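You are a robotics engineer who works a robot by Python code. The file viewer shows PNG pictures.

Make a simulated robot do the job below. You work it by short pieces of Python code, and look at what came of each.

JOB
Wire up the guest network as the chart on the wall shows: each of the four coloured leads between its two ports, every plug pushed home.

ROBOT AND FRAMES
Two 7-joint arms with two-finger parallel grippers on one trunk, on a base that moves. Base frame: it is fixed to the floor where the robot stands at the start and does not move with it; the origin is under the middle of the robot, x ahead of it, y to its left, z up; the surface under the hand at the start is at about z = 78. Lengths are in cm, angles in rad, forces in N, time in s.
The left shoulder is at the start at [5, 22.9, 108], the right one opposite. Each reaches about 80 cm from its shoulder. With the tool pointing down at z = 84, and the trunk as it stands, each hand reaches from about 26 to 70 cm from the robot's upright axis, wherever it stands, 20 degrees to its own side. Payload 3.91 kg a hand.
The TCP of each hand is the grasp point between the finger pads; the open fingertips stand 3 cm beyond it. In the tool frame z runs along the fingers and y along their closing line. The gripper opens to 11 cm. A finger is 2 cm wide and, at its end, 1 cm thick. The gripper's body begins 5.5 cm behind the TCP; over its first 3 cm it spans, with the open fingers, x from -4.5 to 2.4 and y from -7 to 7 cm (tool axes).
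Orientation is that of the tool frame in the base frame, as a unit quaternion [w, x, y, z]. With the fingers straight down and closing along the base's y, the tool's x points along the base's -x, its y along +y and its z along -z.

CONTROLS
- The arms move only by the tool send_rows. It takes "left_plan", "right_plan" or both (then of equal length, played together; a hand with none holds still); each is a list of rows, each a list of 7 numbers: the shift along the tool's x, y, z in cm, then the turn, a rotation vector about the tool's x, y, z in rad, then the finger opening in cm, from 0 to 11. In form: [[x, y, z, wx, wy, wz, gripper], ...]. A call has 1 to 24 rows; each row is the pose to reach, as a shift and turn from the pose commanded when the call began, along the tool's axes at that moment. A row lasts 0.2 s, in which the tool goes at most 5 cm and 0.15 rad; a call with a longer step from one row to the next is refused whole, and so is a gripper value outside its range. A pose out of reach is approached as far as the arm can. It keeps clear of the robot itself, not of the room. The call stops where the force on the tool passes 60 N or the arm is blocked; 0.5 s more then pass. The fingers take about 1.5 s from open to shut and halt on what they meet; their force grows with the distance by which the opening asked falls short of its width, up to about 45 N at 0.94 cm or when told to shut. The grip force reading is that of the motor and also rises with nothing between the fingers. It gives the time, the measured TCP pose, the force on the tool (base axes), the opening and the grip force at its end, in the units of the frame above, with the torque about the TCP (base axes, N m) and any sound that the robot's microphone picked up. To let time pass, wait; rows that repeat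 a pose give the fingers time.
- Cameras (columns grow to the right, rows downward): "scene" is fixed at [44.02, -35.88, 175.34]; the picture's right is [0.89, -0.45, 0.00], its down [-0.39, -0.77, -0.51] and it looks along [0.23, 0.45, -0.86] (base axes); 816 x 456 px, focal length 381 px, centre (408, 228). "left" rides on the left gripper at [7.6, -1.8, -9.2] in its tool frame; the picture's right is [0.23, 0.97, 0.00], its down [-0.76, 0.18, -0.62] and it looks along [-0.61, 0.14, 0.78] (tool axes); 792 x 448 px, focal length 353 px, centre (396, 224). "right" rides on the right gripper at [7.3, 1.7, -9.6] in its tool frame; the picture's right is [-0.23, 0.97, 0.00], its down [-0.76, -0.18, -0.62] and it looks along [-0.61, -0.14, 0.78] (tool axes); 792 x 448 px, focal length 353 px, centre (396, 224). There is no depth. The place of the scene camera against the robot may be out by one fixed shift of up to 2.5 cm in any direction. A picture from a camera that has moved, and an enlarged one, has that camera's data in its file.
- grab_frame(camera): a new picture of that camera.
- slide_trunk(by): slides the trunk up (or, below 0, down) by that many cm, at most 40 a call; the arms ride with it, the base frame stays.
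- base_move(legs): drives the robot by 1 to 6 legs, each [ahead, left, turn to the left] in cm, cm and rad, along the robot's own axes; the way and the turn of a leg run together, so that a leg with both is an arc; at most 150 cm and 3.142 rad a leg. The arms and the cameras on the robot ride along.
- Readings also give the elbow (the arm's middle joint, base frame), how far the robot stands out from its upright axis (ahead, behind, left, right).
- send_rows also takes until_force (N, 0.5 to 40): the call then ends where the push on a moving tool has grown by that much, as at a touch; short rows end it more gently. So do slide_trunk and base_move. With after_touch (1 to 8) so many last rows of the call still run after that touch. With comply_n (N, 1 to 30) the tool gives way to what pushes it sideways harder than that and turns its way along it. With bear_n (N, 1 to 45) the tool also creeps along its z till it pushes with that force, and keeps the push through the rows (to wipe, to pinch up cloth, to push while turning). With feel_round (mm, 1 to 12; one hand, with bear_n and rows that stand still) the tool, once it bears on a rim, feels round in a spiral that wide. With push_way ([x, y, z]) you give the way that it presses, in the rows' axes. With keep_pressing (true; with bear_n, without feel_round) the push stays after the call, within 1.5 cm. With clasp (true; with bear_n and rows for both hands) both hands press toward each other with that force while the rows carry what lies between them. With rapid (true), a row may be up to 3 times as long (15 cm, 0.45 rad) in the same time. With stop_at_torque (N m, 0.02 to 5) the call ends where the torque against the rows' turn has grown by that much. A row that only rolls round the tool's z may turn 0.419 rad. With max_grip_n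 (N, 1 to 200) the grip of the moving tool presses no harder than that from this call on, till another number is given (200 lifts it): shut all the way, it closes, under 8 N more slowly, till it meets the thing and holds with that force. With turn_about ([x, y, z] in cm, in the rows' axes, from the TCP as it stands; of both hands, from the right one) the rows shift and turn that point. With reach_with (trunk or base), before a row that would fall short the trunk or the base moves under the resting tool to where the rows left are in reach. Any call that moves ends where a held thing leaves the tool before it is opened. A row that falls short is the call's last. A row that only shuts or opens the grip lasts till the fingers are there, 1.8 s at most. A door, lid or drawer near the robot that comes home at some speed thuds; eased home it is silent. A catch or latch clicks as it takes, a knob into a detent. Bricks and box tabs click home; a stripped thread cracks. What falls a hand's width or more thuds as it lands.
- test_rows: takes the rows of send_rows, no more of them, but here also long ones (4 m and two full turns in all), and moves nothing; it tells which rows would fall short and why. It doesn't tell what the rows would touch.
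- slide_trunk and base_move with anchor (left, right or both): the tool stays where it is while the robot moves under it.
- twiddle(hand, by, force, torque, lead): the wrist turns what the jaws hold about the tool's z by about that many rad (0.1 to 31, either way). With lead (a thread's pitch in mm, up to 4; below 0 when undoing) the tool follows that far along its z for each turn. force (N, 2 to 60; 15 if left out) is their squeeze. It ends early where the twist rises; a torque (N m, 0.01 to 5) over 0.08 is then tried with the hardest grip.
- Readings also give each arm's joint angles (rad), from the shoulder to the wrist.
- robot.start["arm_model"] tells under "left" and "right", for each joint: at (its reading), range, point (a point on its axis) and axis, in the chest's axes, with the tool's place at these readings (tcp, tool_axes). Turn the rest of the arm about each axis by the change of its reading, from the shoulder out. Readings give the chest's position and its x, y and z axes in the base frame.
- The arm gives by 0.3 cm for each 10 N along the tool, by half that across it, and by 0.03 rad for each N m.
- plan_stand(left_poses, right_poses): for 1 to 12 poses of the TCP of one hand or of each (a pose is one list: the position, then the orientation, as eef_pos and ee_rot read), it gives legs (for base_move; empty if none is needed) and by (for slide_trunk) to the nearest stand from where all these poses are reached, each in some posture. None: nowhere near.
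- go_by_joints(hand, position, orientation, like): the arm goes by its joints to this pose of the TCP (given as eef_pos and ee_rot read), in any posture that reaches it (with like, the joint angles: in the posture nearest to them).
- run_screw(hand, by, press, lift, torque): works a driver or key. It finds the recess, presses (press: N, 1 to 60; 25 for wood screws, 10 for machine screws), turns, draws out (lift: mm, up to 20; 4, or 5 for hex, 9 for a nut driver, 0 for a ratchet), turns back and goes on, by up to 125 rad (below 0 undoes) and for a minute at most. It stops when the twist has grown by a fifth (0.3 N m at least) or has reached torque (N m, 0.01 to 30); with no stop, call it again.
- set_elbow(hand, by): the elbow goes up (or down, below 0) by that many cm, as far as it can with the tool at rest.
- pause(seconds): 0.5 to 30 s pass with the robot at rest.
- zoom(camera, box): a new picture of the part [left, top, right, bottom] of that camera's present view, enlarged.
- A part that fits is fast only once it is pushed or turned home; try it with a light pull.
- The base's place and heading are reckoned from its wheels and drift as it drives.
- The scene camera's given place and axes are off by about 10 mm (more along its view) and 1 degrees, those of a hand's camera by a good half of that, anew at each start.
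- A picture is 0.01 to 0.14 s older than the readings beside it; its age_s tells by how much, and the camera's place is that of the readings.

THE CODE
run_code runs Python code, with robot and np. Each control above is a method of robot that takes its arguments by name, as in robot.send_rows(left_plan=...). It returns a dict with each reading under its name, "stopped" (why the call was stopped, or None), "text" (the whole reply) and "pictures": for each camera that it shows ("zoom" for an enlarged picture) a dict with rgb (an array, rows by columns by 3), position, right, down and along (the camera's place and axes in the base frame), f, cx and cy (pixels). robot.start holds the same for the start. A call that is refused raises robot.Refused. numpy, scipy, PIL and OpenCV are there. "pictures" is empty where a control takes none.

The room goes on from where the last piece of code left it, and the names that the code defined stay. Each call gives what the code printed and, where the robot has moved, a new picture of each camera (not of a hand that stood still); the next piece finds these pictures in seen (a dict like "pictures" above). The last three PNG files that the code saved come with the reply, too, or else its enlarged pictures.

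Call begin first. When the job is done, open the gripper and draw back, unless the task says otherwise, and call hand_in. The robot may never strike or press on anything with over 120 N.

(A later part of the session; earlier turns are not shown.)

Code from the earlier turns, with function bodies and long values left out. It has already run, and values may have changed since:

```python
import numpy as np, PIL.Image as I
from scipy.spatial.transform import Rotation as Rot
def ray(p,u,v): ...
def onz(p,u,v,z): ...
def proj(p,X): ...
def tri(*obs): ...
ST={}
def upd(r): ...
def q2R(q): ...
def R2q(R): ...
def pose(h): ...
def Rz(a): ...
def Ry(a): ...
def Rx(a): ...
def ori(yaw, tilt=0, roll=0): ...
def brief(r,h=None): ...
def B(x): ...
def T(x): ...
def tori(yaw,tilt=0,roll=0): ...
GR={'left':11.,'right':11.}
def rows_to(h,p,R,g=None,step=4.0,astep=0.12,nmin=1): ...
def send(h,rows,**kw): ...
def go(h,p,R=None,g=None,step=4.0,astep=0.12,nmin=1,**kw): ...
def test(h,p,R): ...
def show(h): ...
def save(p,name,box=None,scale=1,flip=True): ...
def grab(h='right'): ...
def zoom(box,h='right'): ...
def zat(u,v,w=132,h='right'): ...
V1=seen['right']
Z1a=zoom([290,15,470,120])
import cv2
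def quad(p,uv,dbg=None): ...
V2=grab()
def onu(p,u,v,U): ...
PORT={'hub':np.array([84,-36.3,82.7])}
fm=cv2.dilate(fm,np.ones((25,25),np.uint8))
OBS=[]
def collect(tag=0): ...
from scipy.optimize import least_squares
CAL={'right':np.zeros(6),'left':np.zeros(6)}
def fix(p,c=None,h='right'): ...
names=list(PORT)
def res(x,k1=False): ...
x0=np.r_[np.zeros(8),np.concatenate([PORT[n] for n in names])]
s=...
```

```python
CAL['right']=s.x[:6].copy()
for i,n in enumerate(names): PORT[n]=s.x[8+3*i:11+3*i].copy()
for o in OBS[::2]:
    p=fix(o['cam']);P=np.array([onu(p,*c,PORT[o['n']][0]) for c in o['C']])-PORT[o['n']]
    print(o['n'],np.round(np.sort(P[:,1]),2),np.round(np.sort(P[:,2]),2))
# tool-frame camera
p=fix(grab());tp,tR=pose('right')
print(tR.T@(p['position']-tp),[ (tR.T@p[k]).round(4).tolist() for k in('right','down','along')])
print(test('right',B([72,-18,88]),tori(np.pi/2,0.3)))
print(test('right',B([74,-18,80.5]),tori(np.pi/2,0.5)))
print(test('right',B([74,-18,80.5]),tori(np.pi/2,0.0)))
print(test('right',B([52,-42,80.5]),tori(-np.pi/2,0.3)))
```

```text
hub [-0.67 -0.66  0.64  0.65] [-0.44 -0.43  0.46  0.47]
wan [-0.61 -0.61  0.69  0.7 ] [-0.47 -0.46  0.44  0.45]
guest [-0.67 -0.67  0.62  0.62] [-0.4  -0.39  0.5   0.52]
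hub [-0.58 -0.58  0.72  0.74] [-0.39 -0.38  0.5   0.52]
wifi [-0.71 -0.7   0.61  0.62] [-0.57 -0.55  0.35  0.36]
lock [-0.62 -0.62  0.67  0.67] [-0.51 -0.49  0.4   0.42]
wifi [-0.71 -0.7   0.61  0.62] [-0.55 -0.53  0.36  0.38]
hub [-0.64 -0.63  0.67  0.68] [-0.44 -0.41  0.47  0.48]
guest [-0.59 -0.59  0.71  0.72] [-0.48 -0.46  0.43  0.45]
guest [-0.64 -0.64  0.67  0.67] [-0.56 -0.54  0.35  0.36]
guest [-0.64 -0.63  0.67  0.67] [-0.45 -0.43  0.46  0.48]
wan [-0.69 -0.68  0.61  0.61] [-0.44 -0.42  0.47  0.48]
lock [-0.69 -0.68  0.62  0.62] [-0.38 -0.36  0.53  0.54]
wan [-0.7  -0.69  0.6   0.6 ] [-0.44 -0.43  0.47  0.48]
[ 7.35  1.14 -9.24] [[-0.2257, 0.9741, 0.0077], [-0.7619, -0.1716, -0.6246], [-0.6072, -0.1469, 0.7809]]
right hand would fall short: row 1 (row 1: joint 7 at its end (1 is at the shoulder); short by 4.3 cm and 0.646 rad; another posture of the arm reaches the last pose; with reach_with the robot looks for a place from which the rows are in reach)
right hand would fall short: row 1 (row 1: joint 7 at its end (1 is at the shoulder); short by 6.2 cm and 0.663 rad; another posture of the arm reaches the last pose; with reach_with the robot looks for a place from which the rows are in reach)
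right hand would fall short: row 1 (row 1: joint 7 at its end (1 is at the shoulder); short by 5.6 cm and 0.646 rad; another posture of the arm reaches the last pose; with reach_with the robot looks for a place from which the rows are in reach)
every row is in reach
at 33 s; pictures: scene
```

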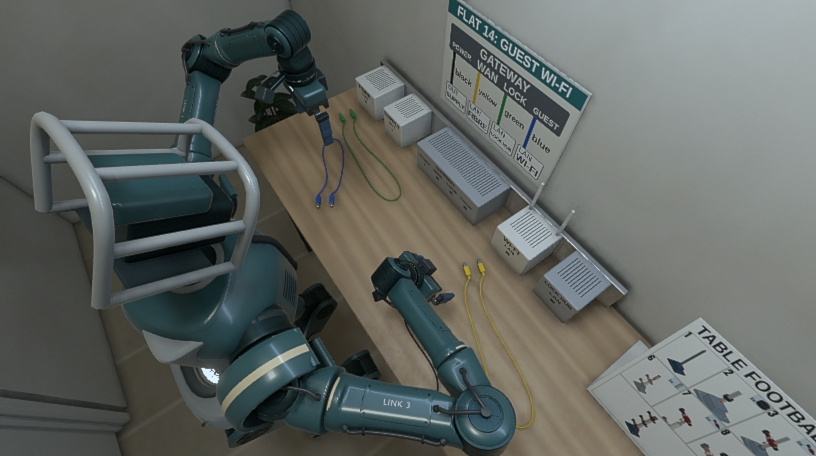

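```python
AM=robot.start['arm_model']
def fk(h,q,full=False):
    m=AM[h];R=np.eye(3);t=np.zeros(3);pts=[]
    for i in range(7):
        a=np.array(m['axis'][i]);a=a/np.linalg.norm(a);p=np.array(m['point'][i])
        pts.append(R@p+t)
        Ri=Rot.from_rotvec(a*(q[i]-m['at'][i])).as_matrix()
        t=R@(p-Ri@p)+t;R=R@Ri
    C=np.array(ST['chest axes']).T;c=np.array(ST['chest position'])
    P=C@(R@np.array(m['tcp'])+t)+c;Q=C@R@np.array(m['tool_axes']).T
    return (P,Q,[C@x+c for x in pts]) if full else (P,Q)
def ik(h,p,R,q0,w=0.3):
    lo,hi=np.array(AM[h]['range']).T;q0=np.clip(q0,lo+.02,hi-.02)
    def f(q):
        P,Q=fk(h,q);return np.r_[P-p,30*Rot.from_matrix(Q.T@R).as_rotvec(),w*(q-q0)]
    s=least_squares(f,q0,bounds=(lo+.01,hi-.01));return s.x,np.linalg.norm(s.fun[:6])
q=np.array(ST['right_joint angles']);print(fk('right',q)[0],pose('right')[0])
qf=q.copy();qf[4]+=np.pi;qf[5]*=-1;qf[6]+=np.pi;print(qf,fk('right',qf)[0])
for P,y,t in [([74,-17,80.5],1.57,.4),([58,8,80.5],1.57,.4),([79,9.5,85],0,.4),([79,-3,85],0,.4),([79,-20,85],0,.4),([79,-36,85],0,.4),([52,-40,80.5],-1.57,.4),([52,-20,80.5],-2.1,.4),([58,-22,102],0.6,.4)]:
    qq,e=ik('right',B(P),tori(y,t),qf);print(P,y,qq,round(e,2),T(fk('right',qq,True)[2][3]))
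```

```text
[63.65 -5.43 88.2 ] [63.55 -5.29 88.14]
[ 1.72  0.85 -1.88  2.38  0.88 -1.37  1.65] [63.65 -5.42 88.22]
[74, -17, 80.5] 1.57 [ 1.29  0.71 -1.44  1.41  1.69 -1.24 -0.95] 0.02 [ 49.7  -41.88 101.05]
[58, 8, 80.5] 1.57 [ 1.43  0.25 -1.73  1.8   1.39 -1.01  0.  ] 0.01 [ 56.05 -28.97 103.13]
[79, 9.5, 85] 0 [ 1.51 -0.16 -1.67  0.93  1.21 -1.29  1.16] 0.02 [ 56.1  -16.1  105.62]
[79, -3, 85] 0 [ 1.56  0.24 -1.72  1.35  1.22 -1.25  1.19] 0.01 [ 56.45 -28.6  106.93]
[79, -20, 85] 0 [ 1.6   0.69 -1.77  1.57  1.26 -1.14  0.97] 0.01 [ 51.05 -41.27 107.94]
[79, -36, 85] 0 [ 1.59  0.99 -1.76  1.48  1.39 -1.05  0.56] 0.01 [ 44.47 -47.95 107.57]
[52, -40, 80.5] -1.57 [ 1.6   1.42 -1.98  2.27  1.07 -1.6   2.48] 0.0 [ 32.29 -53.44 107.04]
[52, -20, 80.5] -2.1 [ 0.75  0.84 -1.01  2.07  1.09 -2.    2.99] 8.72 [ 41.61 -44.96  92.21]
[58, -22, 102] 0.6 [ 1.94  1.22 -1.51  2.29  1.75 -1.44  0.51] 0.01 [ 37.43 -51.52 112.27]
at 33 s; pictures: none, as the robot has not moved
```

```python
r=go('right',B([60,-22,104]),tori(0.3,0.5));show('right')
q=np.array(ST['right_joint angles']);qf=q.copy();qf[4]+=np.pi;qf[5]*=-1;qf[6]+=np.pi
try:
    r=upd(robot.go_by_joints(hand='right',position=B([60,-22,104]).tolist(),orientation=R2q(tori(0.3,0.5)),like=qf.tolist()));print(r['text'])
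except robot.Refused as e: print('refused',e)
show('right')
```

```text
right T [ 60.12 -21.96 104.16] F [-0.72 -0.08  0.3 ] Tq [-0.01 -0.02  0.02] open 10.99 gf 0.0 q [2.122, 1.164, -1.651, 2.286, -1.496, 1.414, -2.297] elb [ 37.81 -50.86 114.79] t 34.9
clock: 39.8
left_eef_pos: [52.32, 30.38, 113.37]
left_ee_rot: [0.0, -0.083, 0.997, 0.001]
left_force: [-0.5, 1.1, 0.6]
left_torque: [-0.02, 0.01, 0.01]
left_opening: 10.96
left_gripper_force: 0.0
left_joint angles: [2.094, 0.869, -1.377, 1.869, 2.115, -2.007, 1.161]
left_elbow: [35.82, 51.89, 118.84]
right_eef_pos: [62.92, -11.72, 104.05]
right_ee_rot: [0.241, -0.225, 0.942, 0.058]
right_force: [0.4, -0.2, 0.2]
right_torque: [-0.02, -0.03, 0.0]
right_opening: 10.99
right_gripper_force: 0.0
right_joint angles: [2.032, 1.175, -1.56, 2.293, 1.625, -1.438, 0.846]
right_elbow: [45.83, -43.7, 113.92]
trunk travel left (down, up): [-29.5, 20.8]
robot x, y, heading: [20.49, 3.1, 0.166]
stands out: [43.4, 29.5, 51.9, 56.7]
chest position: [20.66, 3.32, 107.62]
chest axes: [[0.9864, 0.1646, 0.0], [-0.1646, 0.9864, 0.0], [0.0, 0.0, 1.0]]
right T [ 60.1  -22.02 104.05] F [ 0.36 -0.26  0.2 ] Tq [-0.02 -0.03  0.  ] open 10.99 gf 0.0 q [2.032, 1.175, -1.56, 2.293, 1.625, -1.438, 0.846] elb [ 37.93 -50.71 113.92] t 39.8
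at 40 s; pictures: scene, right
```

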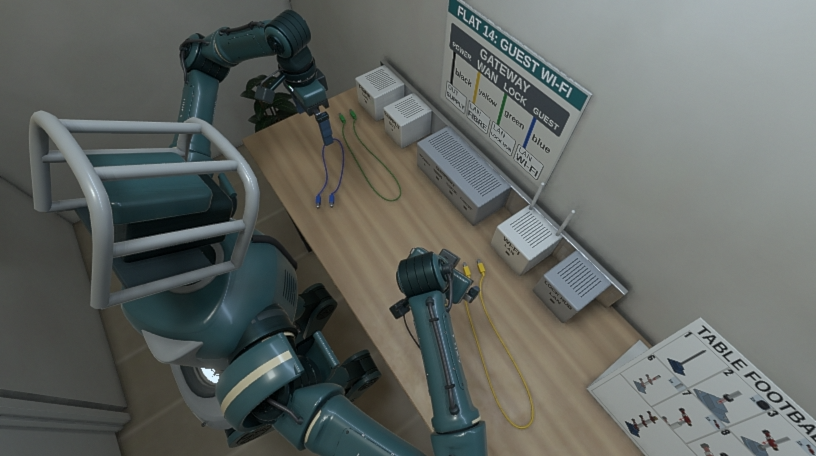

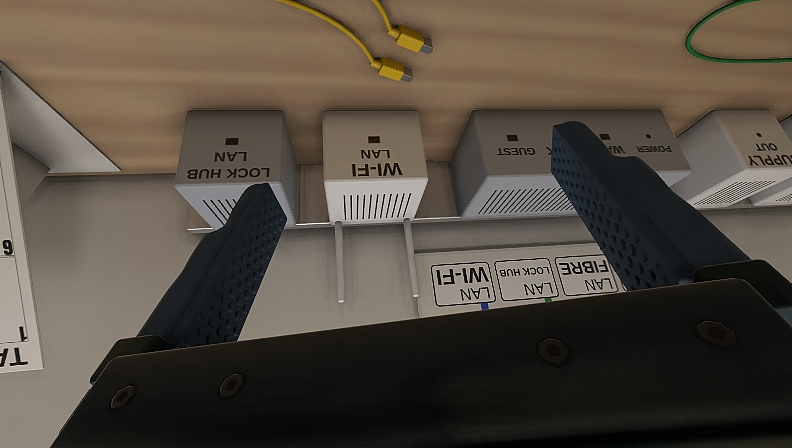

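```python
r=go('right',B([72,-19,90]),tori(np.pi/2,0.3),g=4.0);upd(robot.pause(seconds=0.5));show('right')
p=fix(grab()); uv=proj(p,B([75.7,-18,79]));print(uv)
Za=fix(zat(*uv,w=200))
```

```text
right T [ 71.92 -19.03  89.92] F [-0.78 -1.59  0.4 ] Tq [-0.01  0.    0.  ] open 3.97 gf 0.2 q [1.639, 0.798, -1.66, 1.56, 1.845, -1.328, -0.841] elb [ 48.73 -43.82 109.02] t 43.0
[329.97  84.37]
at 43 s; pictures: scene, right, 107_zoom.png
```

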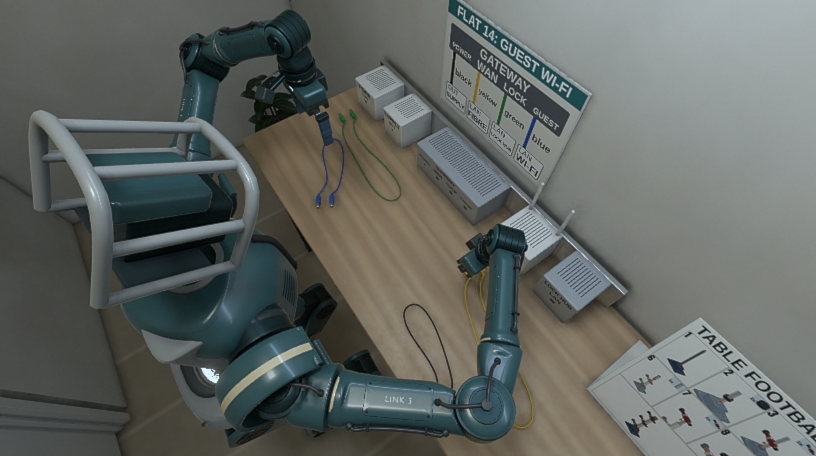

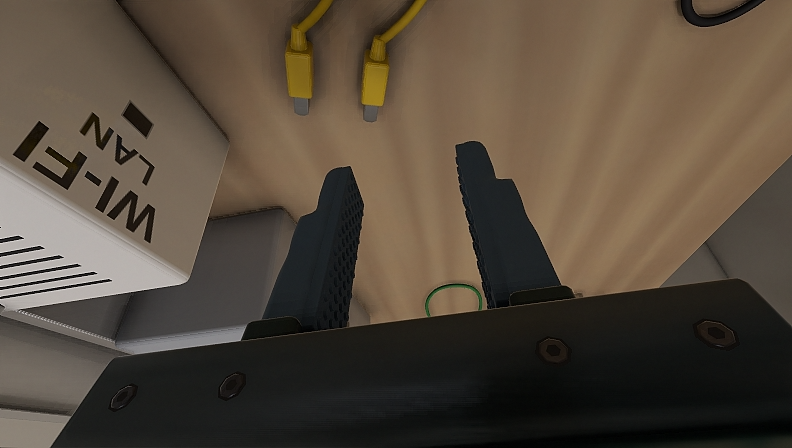

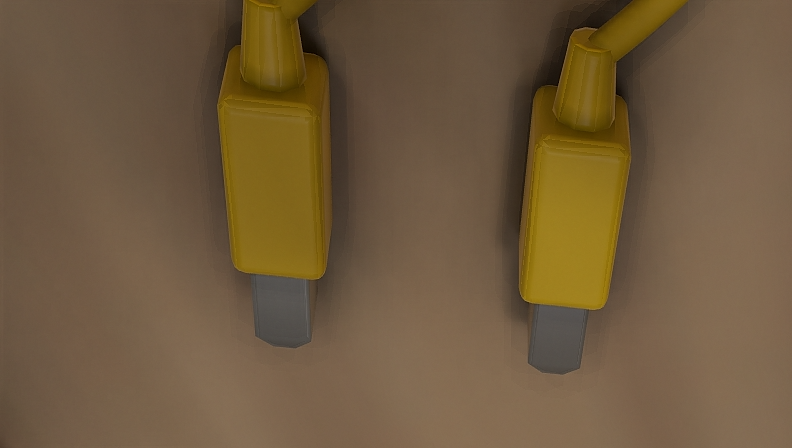

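```python
A=fix(Z1a)
# corners: (side view, top view)
pts={'Y2 top rear near':((255,352),(318,108)),'Y2 top front near':((417,366),(322,277)),'Y2 top rear far':((253,410),(221,100)),'Y2 top front far':((410,420),(234,272)),
'Y1 top rear near':((272,117),(630,152)),'Y1 top front near':((462,137),(605,309)),'Y1 top rear far':((267,196),(537,143)),'Y1 top front far':((452,213),(523,302)),
'Y1 nose top near':((540,157),(580,368)),'Y1 nose top far':((535,205),(530,364)),'Y2 nose top near':((485,378),(309,342)),'Y2 nose top far':((480,413),(257,337))}
for n,(a,b) in pts.items():
    X,e=tri((A,*a),(Za,*b));print(n,T(X),e)
for n,uv in [('Y1 bottom rear near',(271,55)),('Y1 bottom front near',(456,72))]: print(n,T(onz(A,*uv,78)))
```

```text
Y2 top rear near [ 76.01 -19.93  79.33] [array([-3.6, -3.7]), array([-2.8,  5.3])]
Y2 top front near [ 76.98 -17.63  79.35] [array([-3.5, -4.1]), array([-2.7,  5.1])]
Y2 top rear far [ 77.12 -20.35  79.35] [array([-3.2, -3.4]), array([-2.6,  5.1])]
Y2 top front far [ 78.12 -18.01  79.32] [array([-2.8, -3.3]), array([-2.2,  4.3])]
Y1 top rear near [ 72.29 -18.4   79.41] [array([-3.3, -3.4]), array([-2.4,  3.6])]
Y1 top front near [ 73.24 -16.1   79.41] [array([-3.7, -4.3]), array([-2.5,  4.1])]
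Y1 top rear far [ 73.43 -18.84  79.39] [array([-2.1, -2.2]), array([-1.6,  2.5])]
Y1 top front far [ 74.37 -16.49  79.37] [array([-4.2, -4.8]), array([-2.9,  5. ])]
Y1 nose top near [ 73.87 -15.14  79.36] [array([-2.9, -3.6]), array([-2. ,  3.3])]
Y1 nose top far [ 74.61 -15.35  79.31] [array([-4.2, -5.1]), array([-2.9,  5. ])]
Y2 nose top near [ 77.6  -16.65  79.32] [array([-2.2, -2.8]), array([-1.7,  3.1])]
Y2 nose top far [ 78.33 -16.89  79.29] [array([-3.1, -3.8]), array([-2.4,  4.7])]
Y1 bottom rear near [ 72.47 -18.38  78.  ]
Y1 bottom front near [ 73.39 -16.04  78.  ]
at 43 s; pictures: none, as the robot has not moved
```

```python
r=go('right',B([71,-17,84.5]),tori(-0.35,0.75),g=11);upd(robot.pause(seconds=0.5));show('right')
p=fix(grab()); uv=proj(p,B([75,-17.5,79]));print(uv)
Zb=fix(zat(*uv,w=200))
robot.zoom(camera='scene',box=[295,180,355,214]);robot.zoom(camera='scene',box=[318,102,378,136])
```

```text
right T [ 71.05 -17.1   84.59] F [ 0.48  0.43 -0.1 ] Tq [ 0.02 -0.01  0.  ] open 11.04 gf 0.2 q [1.44, 0.681, -1.738, 2.021, 0.623, -1.538, 1.798] elb [ 50.79 -41.18 103.99] t 47.4
[422.86 114.55]
at 47 s; pictures: scene, right, 112_zoom.png, 113_zoom.png, 114_zoom.png
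```

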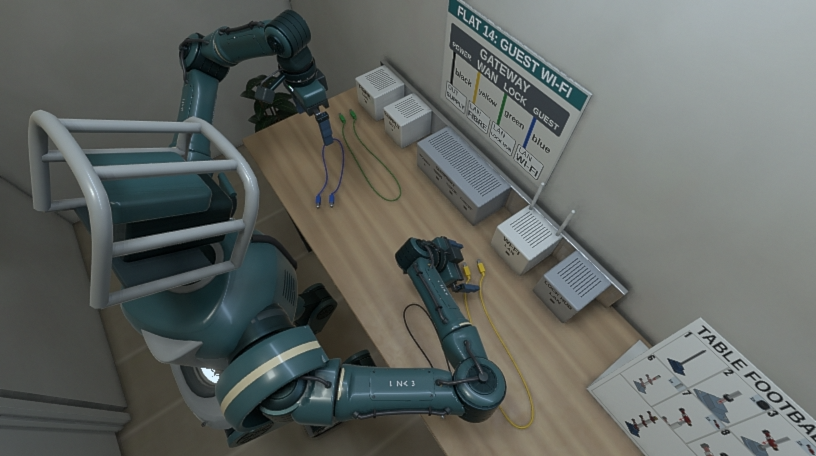

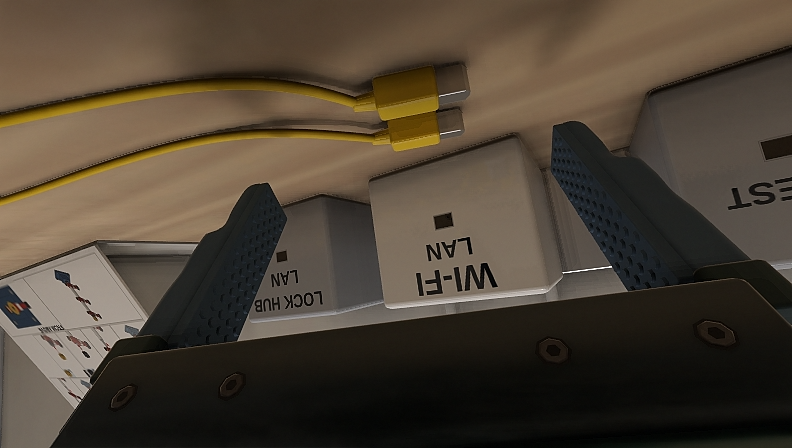

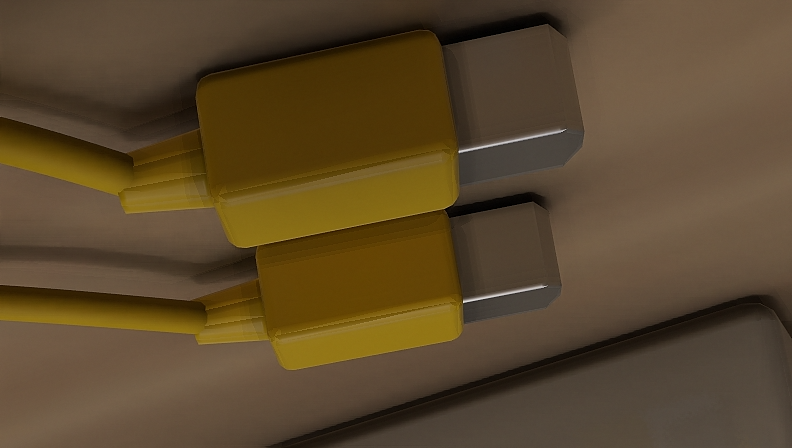

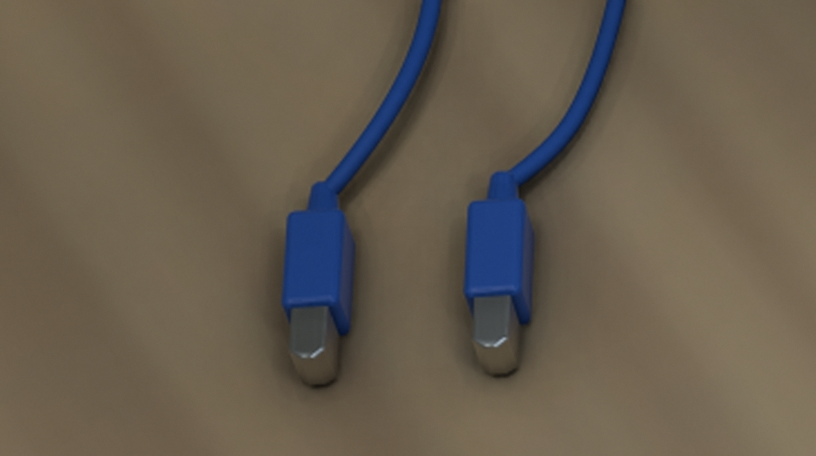

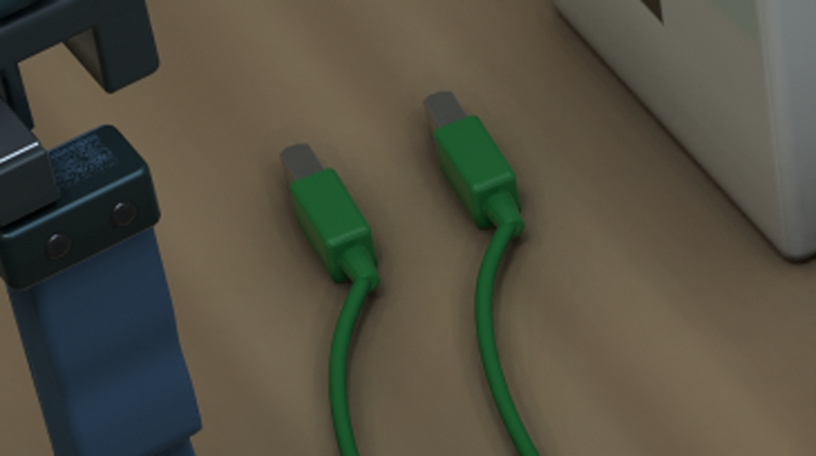

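```python
hd=np.array([np.cos(1.18),np.sin(1.18),0]);sd=np.array([-hd[1],hd[0],0])
X0,e=tri((Zb,456,152),(Za,605,309),(A,462,137));print(T(X0),e);X0=T(X0)
def onplane(p,u,v,P0,n):
    o,d=ray(p,u,v);o=T(o);d=T(d);return o+d*((P0-o)@n)/(d@n)
for n,uv,off in [('brn',(196,75),0),('bfn',(439,29),0),('trn',(216,200),0),('tfn',(458,155),0),('nose b0',(443,47),-.2),('nose b1',(553,24),-.2),('nose t0',(459,152),-.2),('nose t1',(566,130),-.2),('nose tip',(583,128),-.3),('boot',(122,200),-.5)]:
    X=onplane(Zb,*uv,X0+sd*off,sd);print(n,round((X-X0)@hd,2),round(X[2],2))
r=go('right',B([66,-12,88]),tori(0,0.4),g=11)
Fz=[zat(565,150,w=132),zat(265,200,w=132)]
def bright(p,name,gain=None):
    a=p['rgb'].astype(float);gain=gain or 230/np.percentile(a,99)
    I.fromarray(np.clip(255*(a*gain/255)**0.7,0,255).astype(np.uint8)).save(name)
bright(Fz[0],'f0.png');bright(Fz[1],'f1.png');print(ST['right_opening'])
```

```text
[ 73.25 -16.08  79.38] [array([-2.8,  0.9]), array([-3.2,  4.4]), array([-1.9, -5.2])]
brn -2.47 77.95
bfn 0.08 78.02
trn -2.46 79.36
tfn 0.04 79.41
nose b0 0.1 78.1
nose b1 1.24 78.11
nose t0 0.07 79.28
nose t1 1.17 79.28
nose tip 1.36 79.25
boot -3.53 78.89
11.04
at 49 s; pictures: scene, right, f0.png, f1.png
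```

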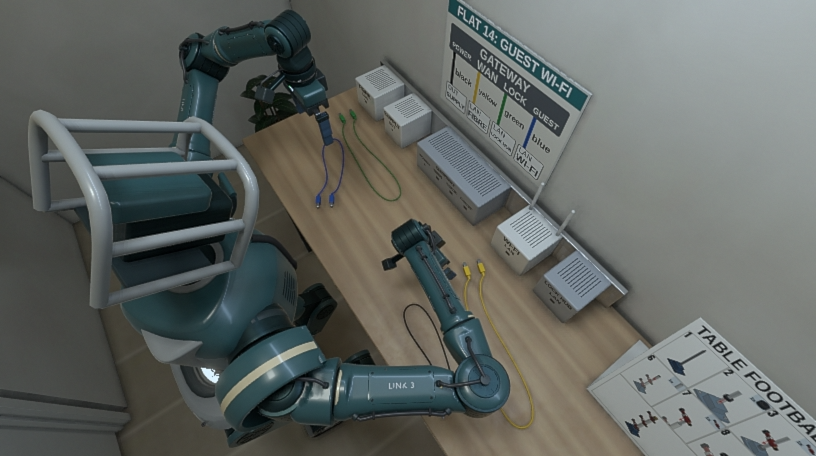

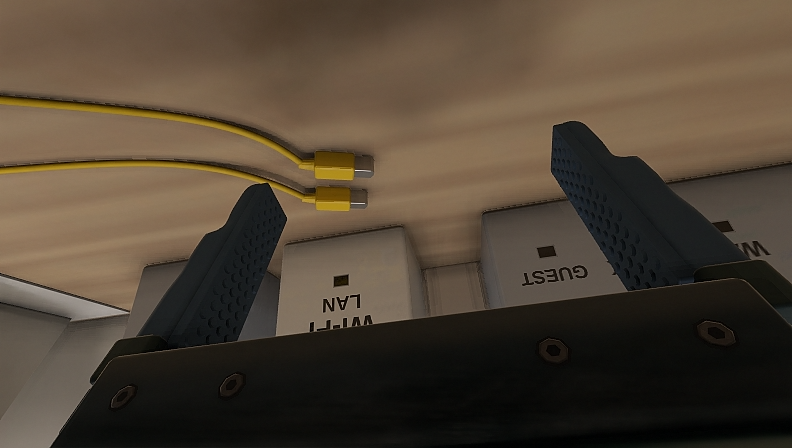

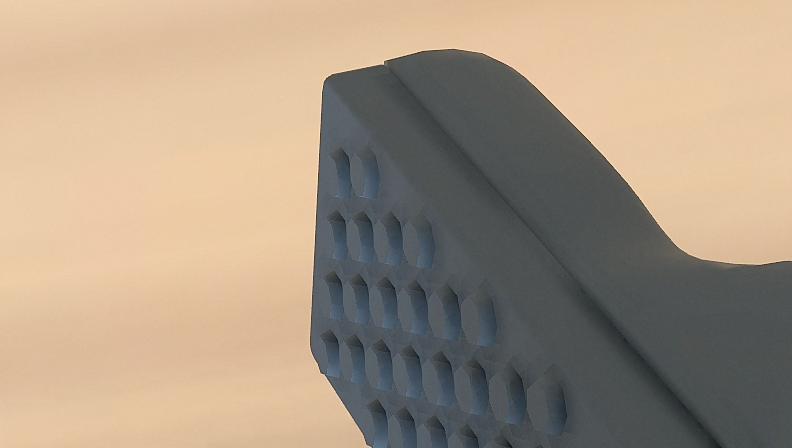

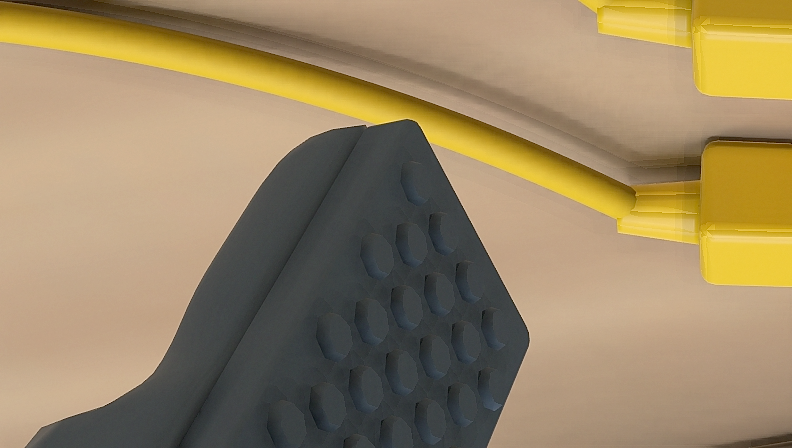

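```python
tp,tR=pose('right');Z=Fz[0]
def intool(p,tp,tR):
    q={k:p[k] for k in('f','cx','cy')};q['position']=tR.T@(p['position']-tp)
    for k in('right','down','along'):q[k]=tR.T@p[k]
    return q
nom=[intool(o['cam'],o['tp'],o['tR']) for o in OBS[3:]]
NOM={k:np.mean([n[k] for n in nom],0) for k in('position','right','down','along')};print({k:v.round(4).tolist() for k,v in NOM.items()},np.std([n['position'] for n in nom],0))
FT=[(0,(324,77),1,1),(0,(310,352),-1,1),(1,(416,121),1,-1),(1,(530,338),-1,-1)]
def res2(x):
    out=list(res(x[:-3]));xa,d,zt=x[-3:]
    for i,uv,sx,sy in FT:
        p=fix(dict(NOM,f=Fz[i]['f'],cx=Fz[i]['cx'],cy=Fz[i]['cy']),x[:6]);out+=list((proj(p,[sx*xa,sy*(5.5+d),zt])-uv)/6*2)
    return np.array(out+[(xa-.9)/.15,d/.06,(zt-3)/.15])
s2=least_squares(res2,np.r_[s.x,.9,0,3],loss='soft_l1');print(s2.x[:6].round(4).tolist(),s2.x[-3:],np.std(s2.fun[:54]),s2.fun[-11:]);print(s2.x[8:-3].reshape(-1,3))
TILT=0.35
go('right',B([62,-5,83]),tori(0.6,TILT),g=3.0)
r=go('right',B([62,-5,80.4]),step=0.15,until_force=3);show('right');print(r['text'][-300:])
go('right',B([62,-5,85]));show('right')
```

```text
{'position': [7.2243, 1.6472, -9.5355], 'right': [-0.2276, 0.9737, -0.0002], 'down': [-0.7617, -0.1782, -0.623], 'along': [-0.6067, -0.1416, 0.7823]} [0.08 0.08 0.09]
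[-0.3215, -0.1433, 0.2733, -0.0031, -0.0048, -0.0093] [0.96 0.06 2.95] 0.7992925230195065 [-0.14  0.04 -0.06 -0.68 -0.21  0.15  0.53  0.55  0.39  1.   -0.36]
[[ 83.43 -36.39  82.85]
 [ 83.94 -20.7   82.71]
 [ 84.04  -3.27  82.83]
 [ 84.06   3.12  82.86]
 [ 84.23   9.62  82.85]]
STOPPED: stopped in row 14 (right hand): the force on the tool changed by as much as was asked; the commanded pose now lies on the row's line, as far along as the tool got
right T [61.89 -5.01 81.26] F [ 0.03  0.2  -0.4 ] Tq [ 0.02 -0.02  0.01] open 2.98 gf 0.1 q [1.442, 0.574, -1.7, 2.063, 1.091, -1.243, 0.981] elb [ 52.37 -38.37 103.01] t 53.5
9.5, 51.6, 44.1]
chest position: [20.54, 3.4, 106.76]
chest axes: [[0.9864, 0.1646, 0.0001], [-0.1646, 0.9864, 0.0], [-0.0001, 0.0, 1.0]]
stopped in row 14 (right hand): the force on the tool changed by as much as was asked; the commanded pose now lies on the row's line, as far along as the tool got
right T [61.98 -4.97 84.91] F [0.26 0.36 0.4 ] Tq [0.01 0.01 0.  ] open 2.98 gf 0.2 q [1.504, 0.583, -1.637, 2.089, 1.185, -1.3, 0.965] elb [ 52.65 -38.48 104.55] t 54.2
at 54 s; pictures: scene, right
```

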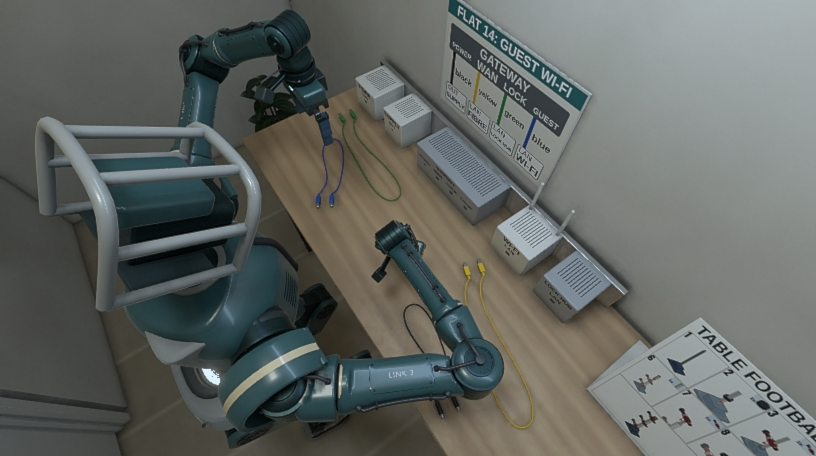

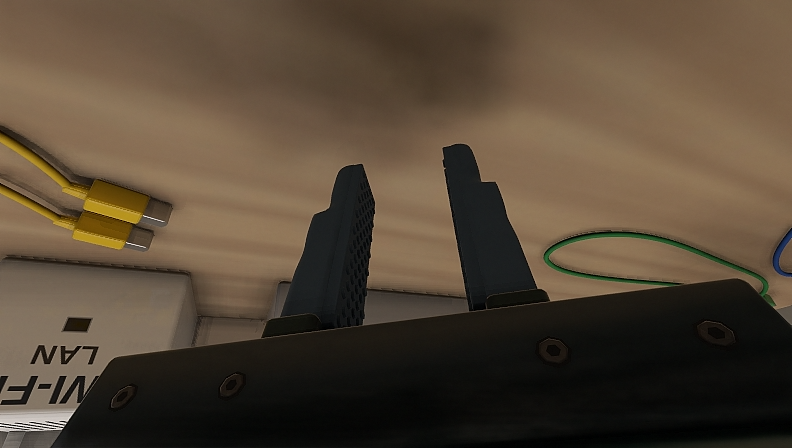

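```python
CAL['right']=s2.x[:6].copy()
for i,n in enumerate(names): PORT[n]=s2.x[8+3*i:11+3*i].copy()
def hv(a): return np.array([np.cos(a),np.sin(a),0]),np.array([-np.sin(a),np.cos(a),0])
def path(h,pts,R=None,g=None,**kw):
    p0,R0_=pose(h);w=np.zeros(3) if R is None else Rot.from_matrix(R0_.T@R).as_rotvec()
    g=GR[h] if g is None else g
    return send(h,[list(map(float,list(R0_.T@(B(P)-p0))+list(w)+[g])) for P in pts],**kw)
c=np.array([73.33,-17.46,0]);yaw=1.18;hd,sd=hv(yaw)
P=c+1.6*sd
go('right',B(P+[0,0,86]),tori(yaw,0),g=5)
go('right',B(P+[0,0,82.1]),tori(yaw,0),step=1);show('right')
p=fix(grab());Zc=fix(zat(*proj(p,B(c+[0,0,78.7])),w=260))
```

```text
right T [ 72.04 -16.72  81.82] F [ 0.31 -0.56  0.1 ] Tq [ 0.02 -0.02  0.  ] open 4.98 gf 0.1 q [1.501, 0.607, -1.67, 1.518, 1.517, -1.429, -0.258] elb [ 52.41 -39.24 104.96] t 57.3
at 57 s; pictures: scene, right, 127_zoom.png
```

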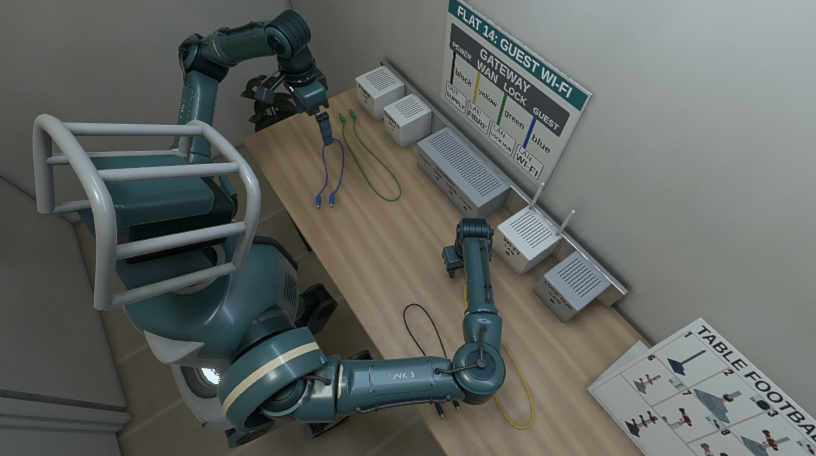

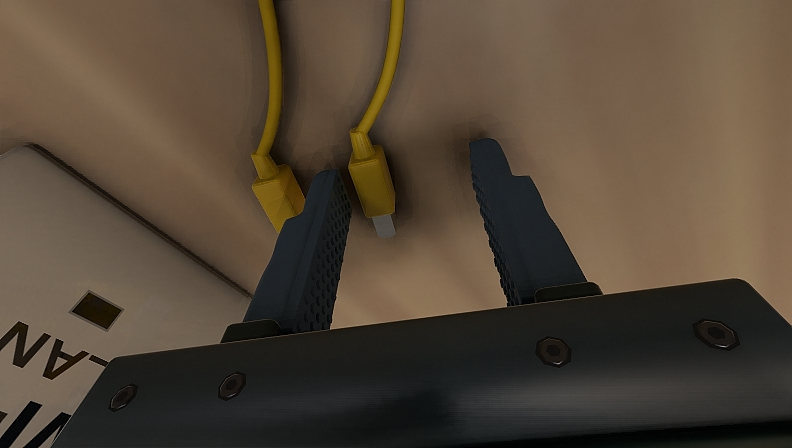

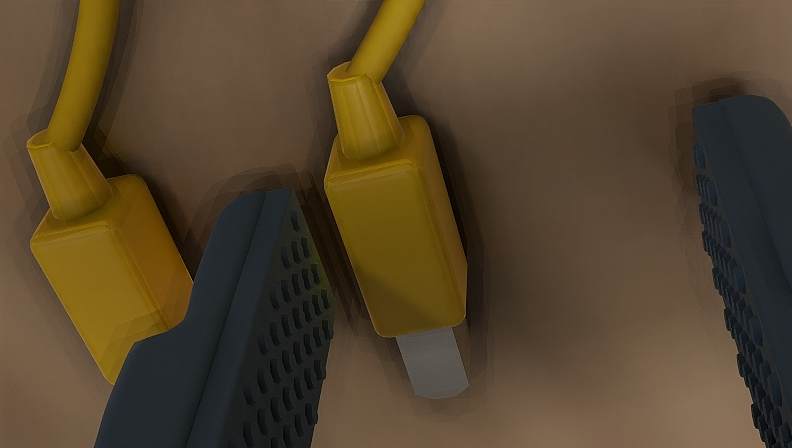

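```python
def settle(t=0.5): return upd(robot.pause(seconds=t))
for i in range(3): settle();print(T(pose('right')[0]),T(fk('right',ST['right_joint angles'])[0]))
go('right',B(P+[0,0,82.1]),tori(yaw,0));settle();show('right')
pts=[P+sd*a+[0,0,82.1+b] for a,b in [(0.25,0),(0.5,.1),(0.75,.22),(1.0,.33),(1.25,.42),(1.5,.5),(1.75,.55),(2.0,.58),(2.3,.6)]]
path('right',pts,tori(yaw,0));settle();show('right')
p=fix(grab());Zc=fix(zat(*proj(p,B(c+sd*1.3+[0,0,78.7])),w=260))
```

```text
[ 72.04 -16.72  81.8 ] [ 72.09 -16.84  81.74]
[ 72.04 -16.73  81.8 ] [ 72.09 -16.84  81.74]
[ 72.05 -16.73  81.81] [ 72.09 -16.84  81.74]
right T [ 71.86 -16.98  82.  ] F [-0.11  1.13  0.5 ] Tq [ 0.04 -0.01  0.02] open 4.98 gf 0.1 q [1.504, 0.616, -1.669, 1.532, 1.517, -1.433, -0.262] elb [ 51.98 -39.24 105.28] t 60.1
right T [ 69.72 -16.1   82.87] F [-1.13  0.5  -1.1 ] Tq [ 0.02 -0.01 -0.02] open 4.98 gf 0.0 q [1.525, 0.632, -1.679, 1.625, 1.524, -1.44, -0.178] elb [ 51.79 -39.46 105.92] t 62.6
at 63 s; pictures: scene, right, 137_zoom.png
```

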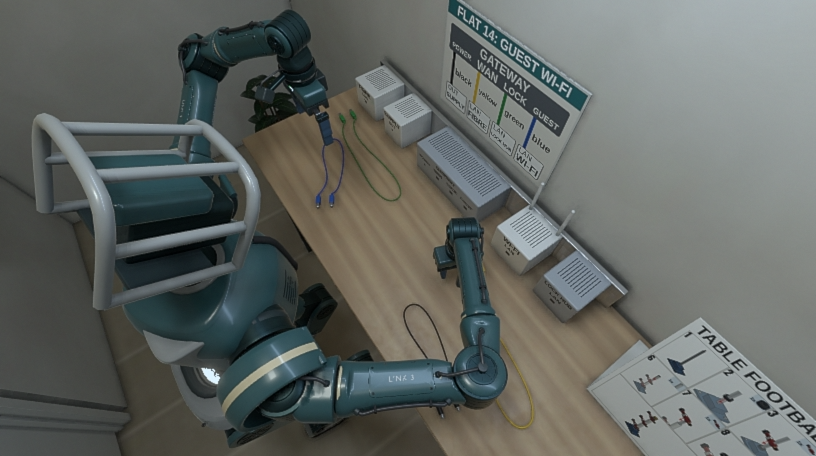

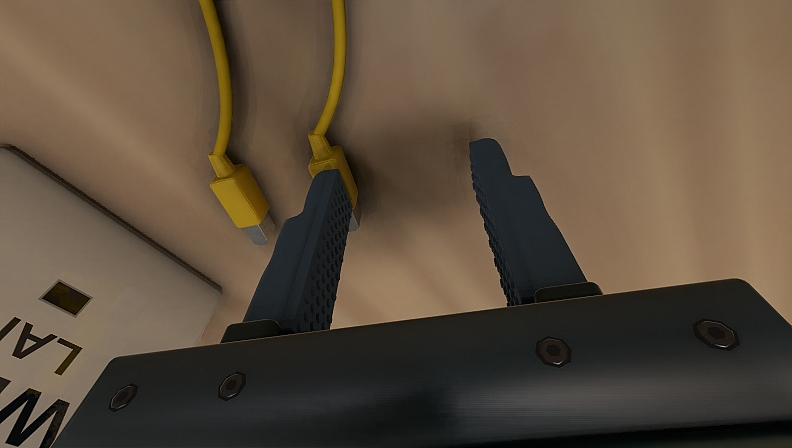

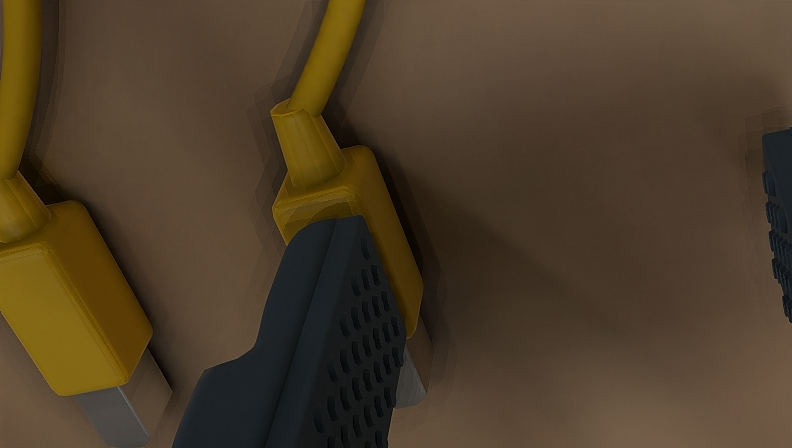

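```python
def crop(p,X,w=200,out=396):
    u,v=proj(p,B(X));im=I.fromarray(p['rgb']).crop((int(u-w/2),int(v-w*.35),int(u+w/2),int(v+w*.35)));return im.resize((out,int(out*.7)),I.BICUBIC)
def sheet(ims,name,n=3):
    w,h=ims[0].size;S_=I.new('RGB',(w*n,h*((len(ims)+n-1)//n)))
    for i,im in enumerate(ims):S_.paste(im,(w*(i%n),h*(i//n)))
    S_.save(name)
go('right',B(P+[0,0,83.2]),tori(yaw,0));go('right',B(P+[0,0,82.0]),tori(yaw,0),step=.5)
ims=[]
for a,b in [(0,0),(0.6,0),(1.0,.1),(1.4,.2),(1.8,.3),(2.4,.35)]:
    go('right',B(P+sd*a+[0,0,82.0+b]),tori(yaw,0),step=.2);print(T(pose('right')[0])-P)
    p=fix(grab());ims.append(crop(p,P+sd*(a-1.6)+[0,0,78.7],160))
sheet(ims,'s.png')
```

```text
[-0.07 -0.01 82.12]
[-0.52  0.18 82.05]
[-0.89  0.31 81.98]
[-1.44  0.64 82.22]
[-1.63  0.75 82.3 ]
[-2.22  0.74 82.44]
at 70 s; pictures: scene, right, s.png
```

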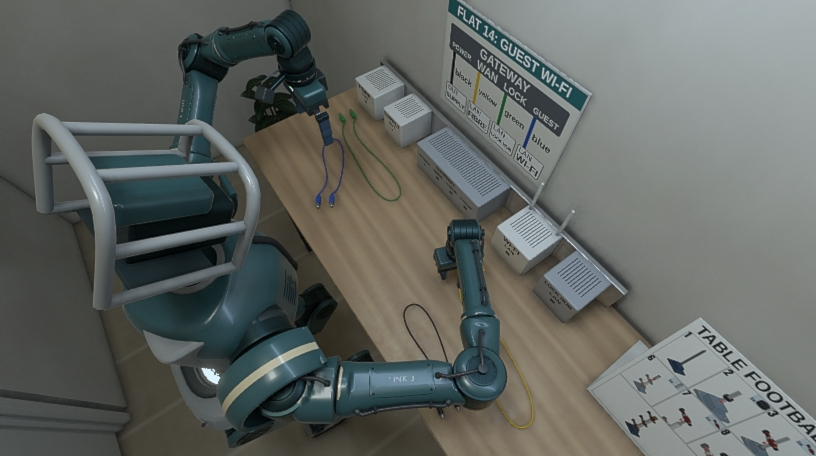

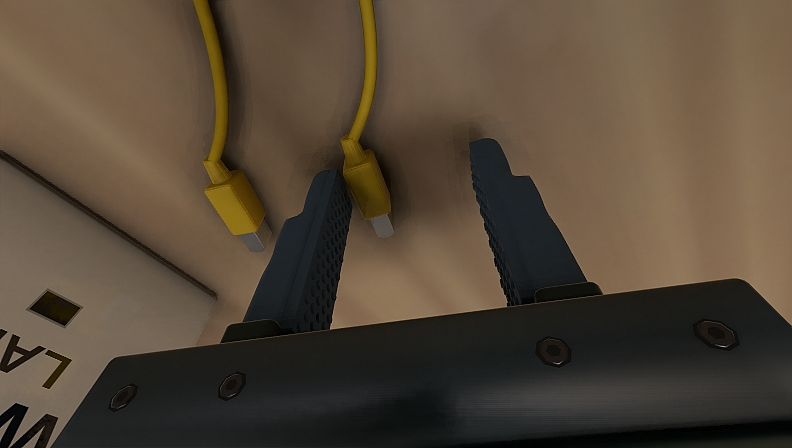

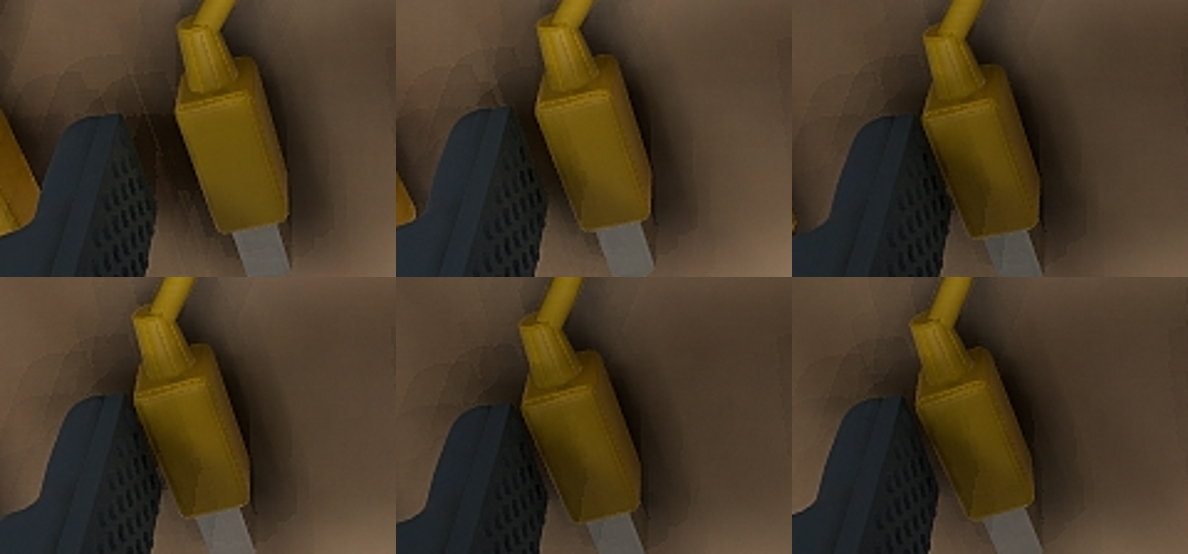

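```python
ims=[]
def step(h,d,n=2,g=None,**kw):
    p0,R0_=pose(h);dd=R0_.T@B(d);g=GR[h] if g is None else g
    return send(h,[list(map(float,list(dd*i/n)+[0,0,0,g])) for i in range(1,n+1)],**kw)
for i in range(6):
    step('right',sd*0.5+[0,0,0.06],3);tp=T(pose('right')[0]);print(tp-P)
    p=fix(grab());ims.append(crop(p,[*(tp-1.6*sd)[:2],78.7],160))
sheet(ims,'s.png')
```

```text
[-2.55  1.04 82.54]
[-3.14  1.14 82.59]
[-3.55  1.4  82.56]
[-4.04  1.45 82.67]
[-4.56  1.73 82.71]
[-4.96  1.93 82.69]
at 76 s; pictures: scene, right, s.png
```

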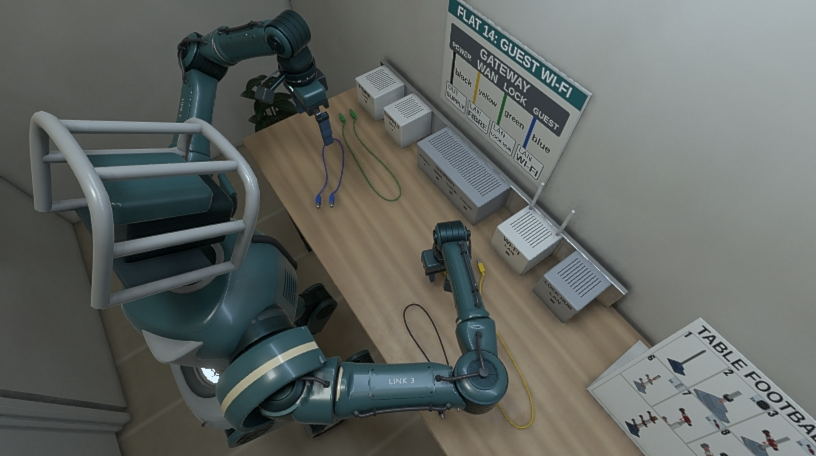

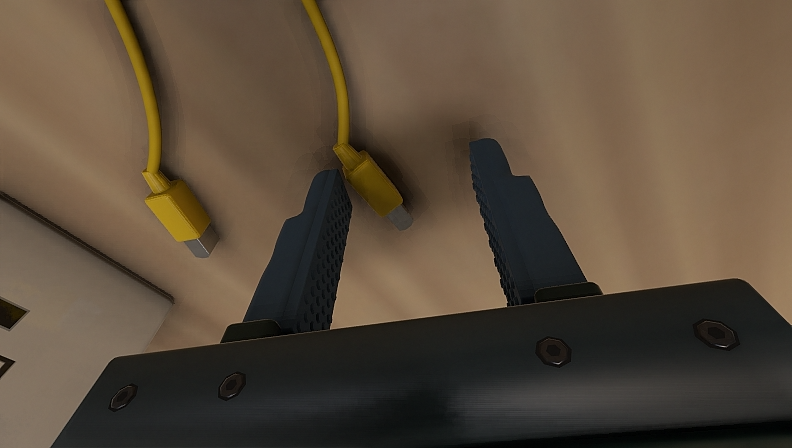

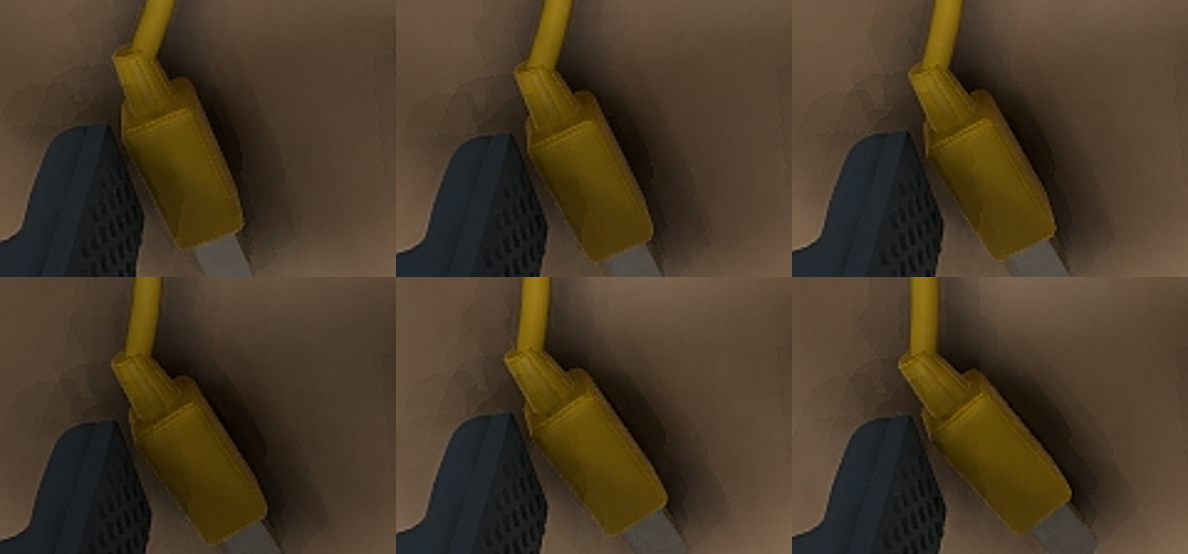

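```python
ims=[]
d2=hv(yaw+0.35)[1]
for i in range(5):
    step('right',d2*0.45+[0,0,0.07],2);tp=T(pose('right')[0]);print(tp-P)
    p=fix(grab());ims.append(crop(p,[*(tp-1.6*sd)[:2],78.7],160))
step('right',[0,0,2]);p=fix(grab());ims.append(crop(p,[*(tp-1.6*sd)[:2],78.7],160))
sheet(ims,'s.png')
```

```text
[-5.4   1.88 82.82]
[-5.99  2.02 82.89]
[-6.25  1.92 83.  ]
[-6.68  2.   83.02]
[-7.17  1.92 83.14]
at 80 s; pictures: scene, right, s.png
```

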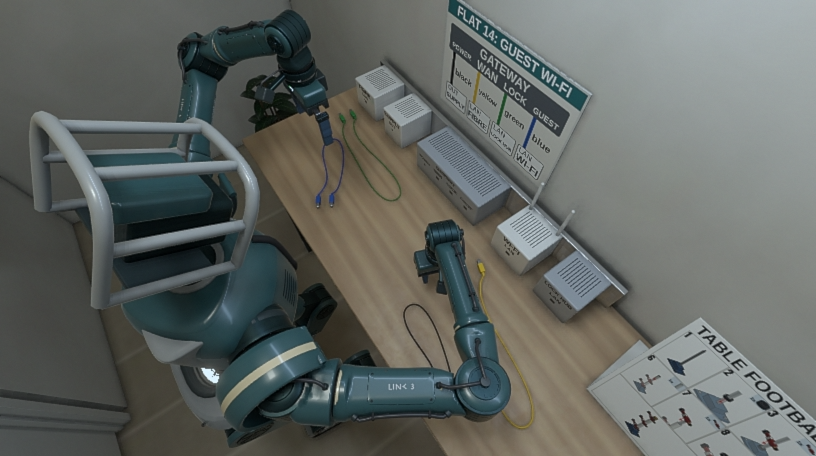

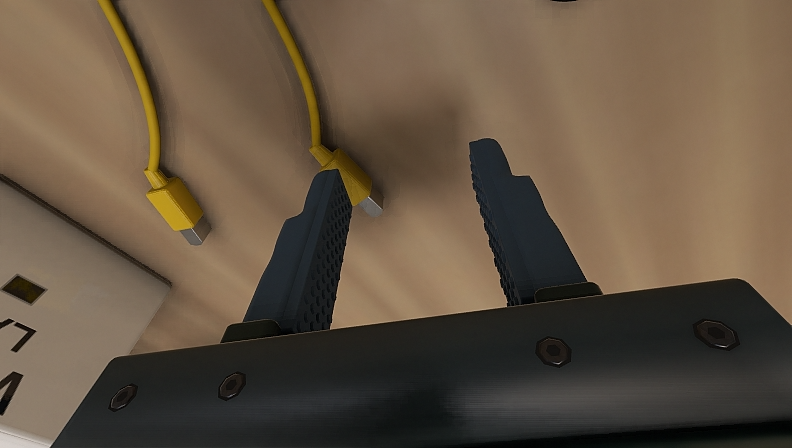

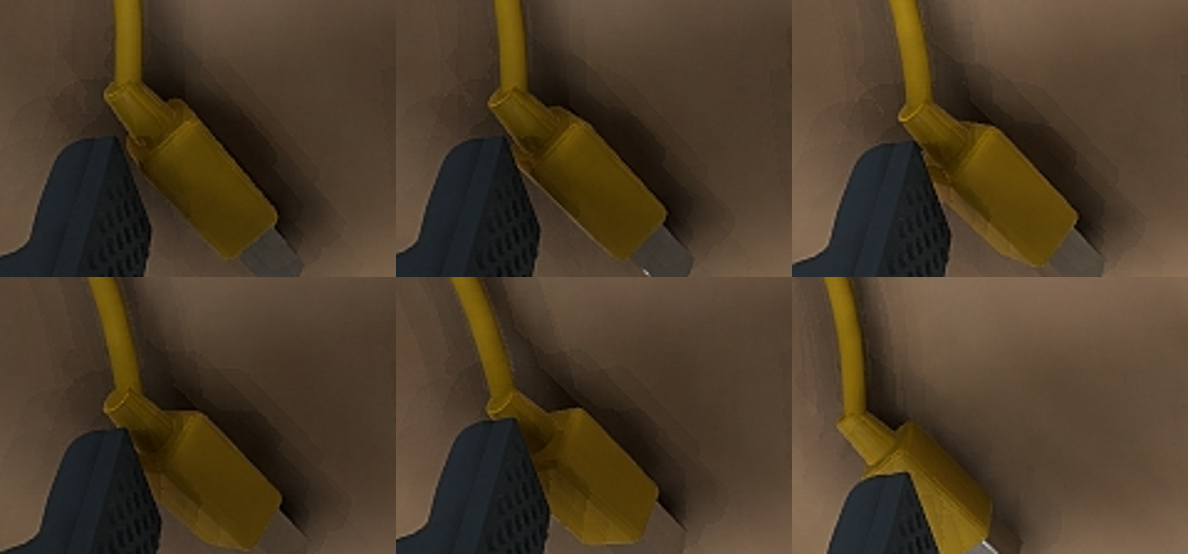

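```python
go('right',B([67,-19.5,87]),tori(1.5,0.0),g=7);settle()
p=fix(grab());Zd=fix(zat(*proj(p,B([67,-16,78.7])),w=150))
```

```text
at 82 s; pictures: scene, right, 183_zoom.png
```

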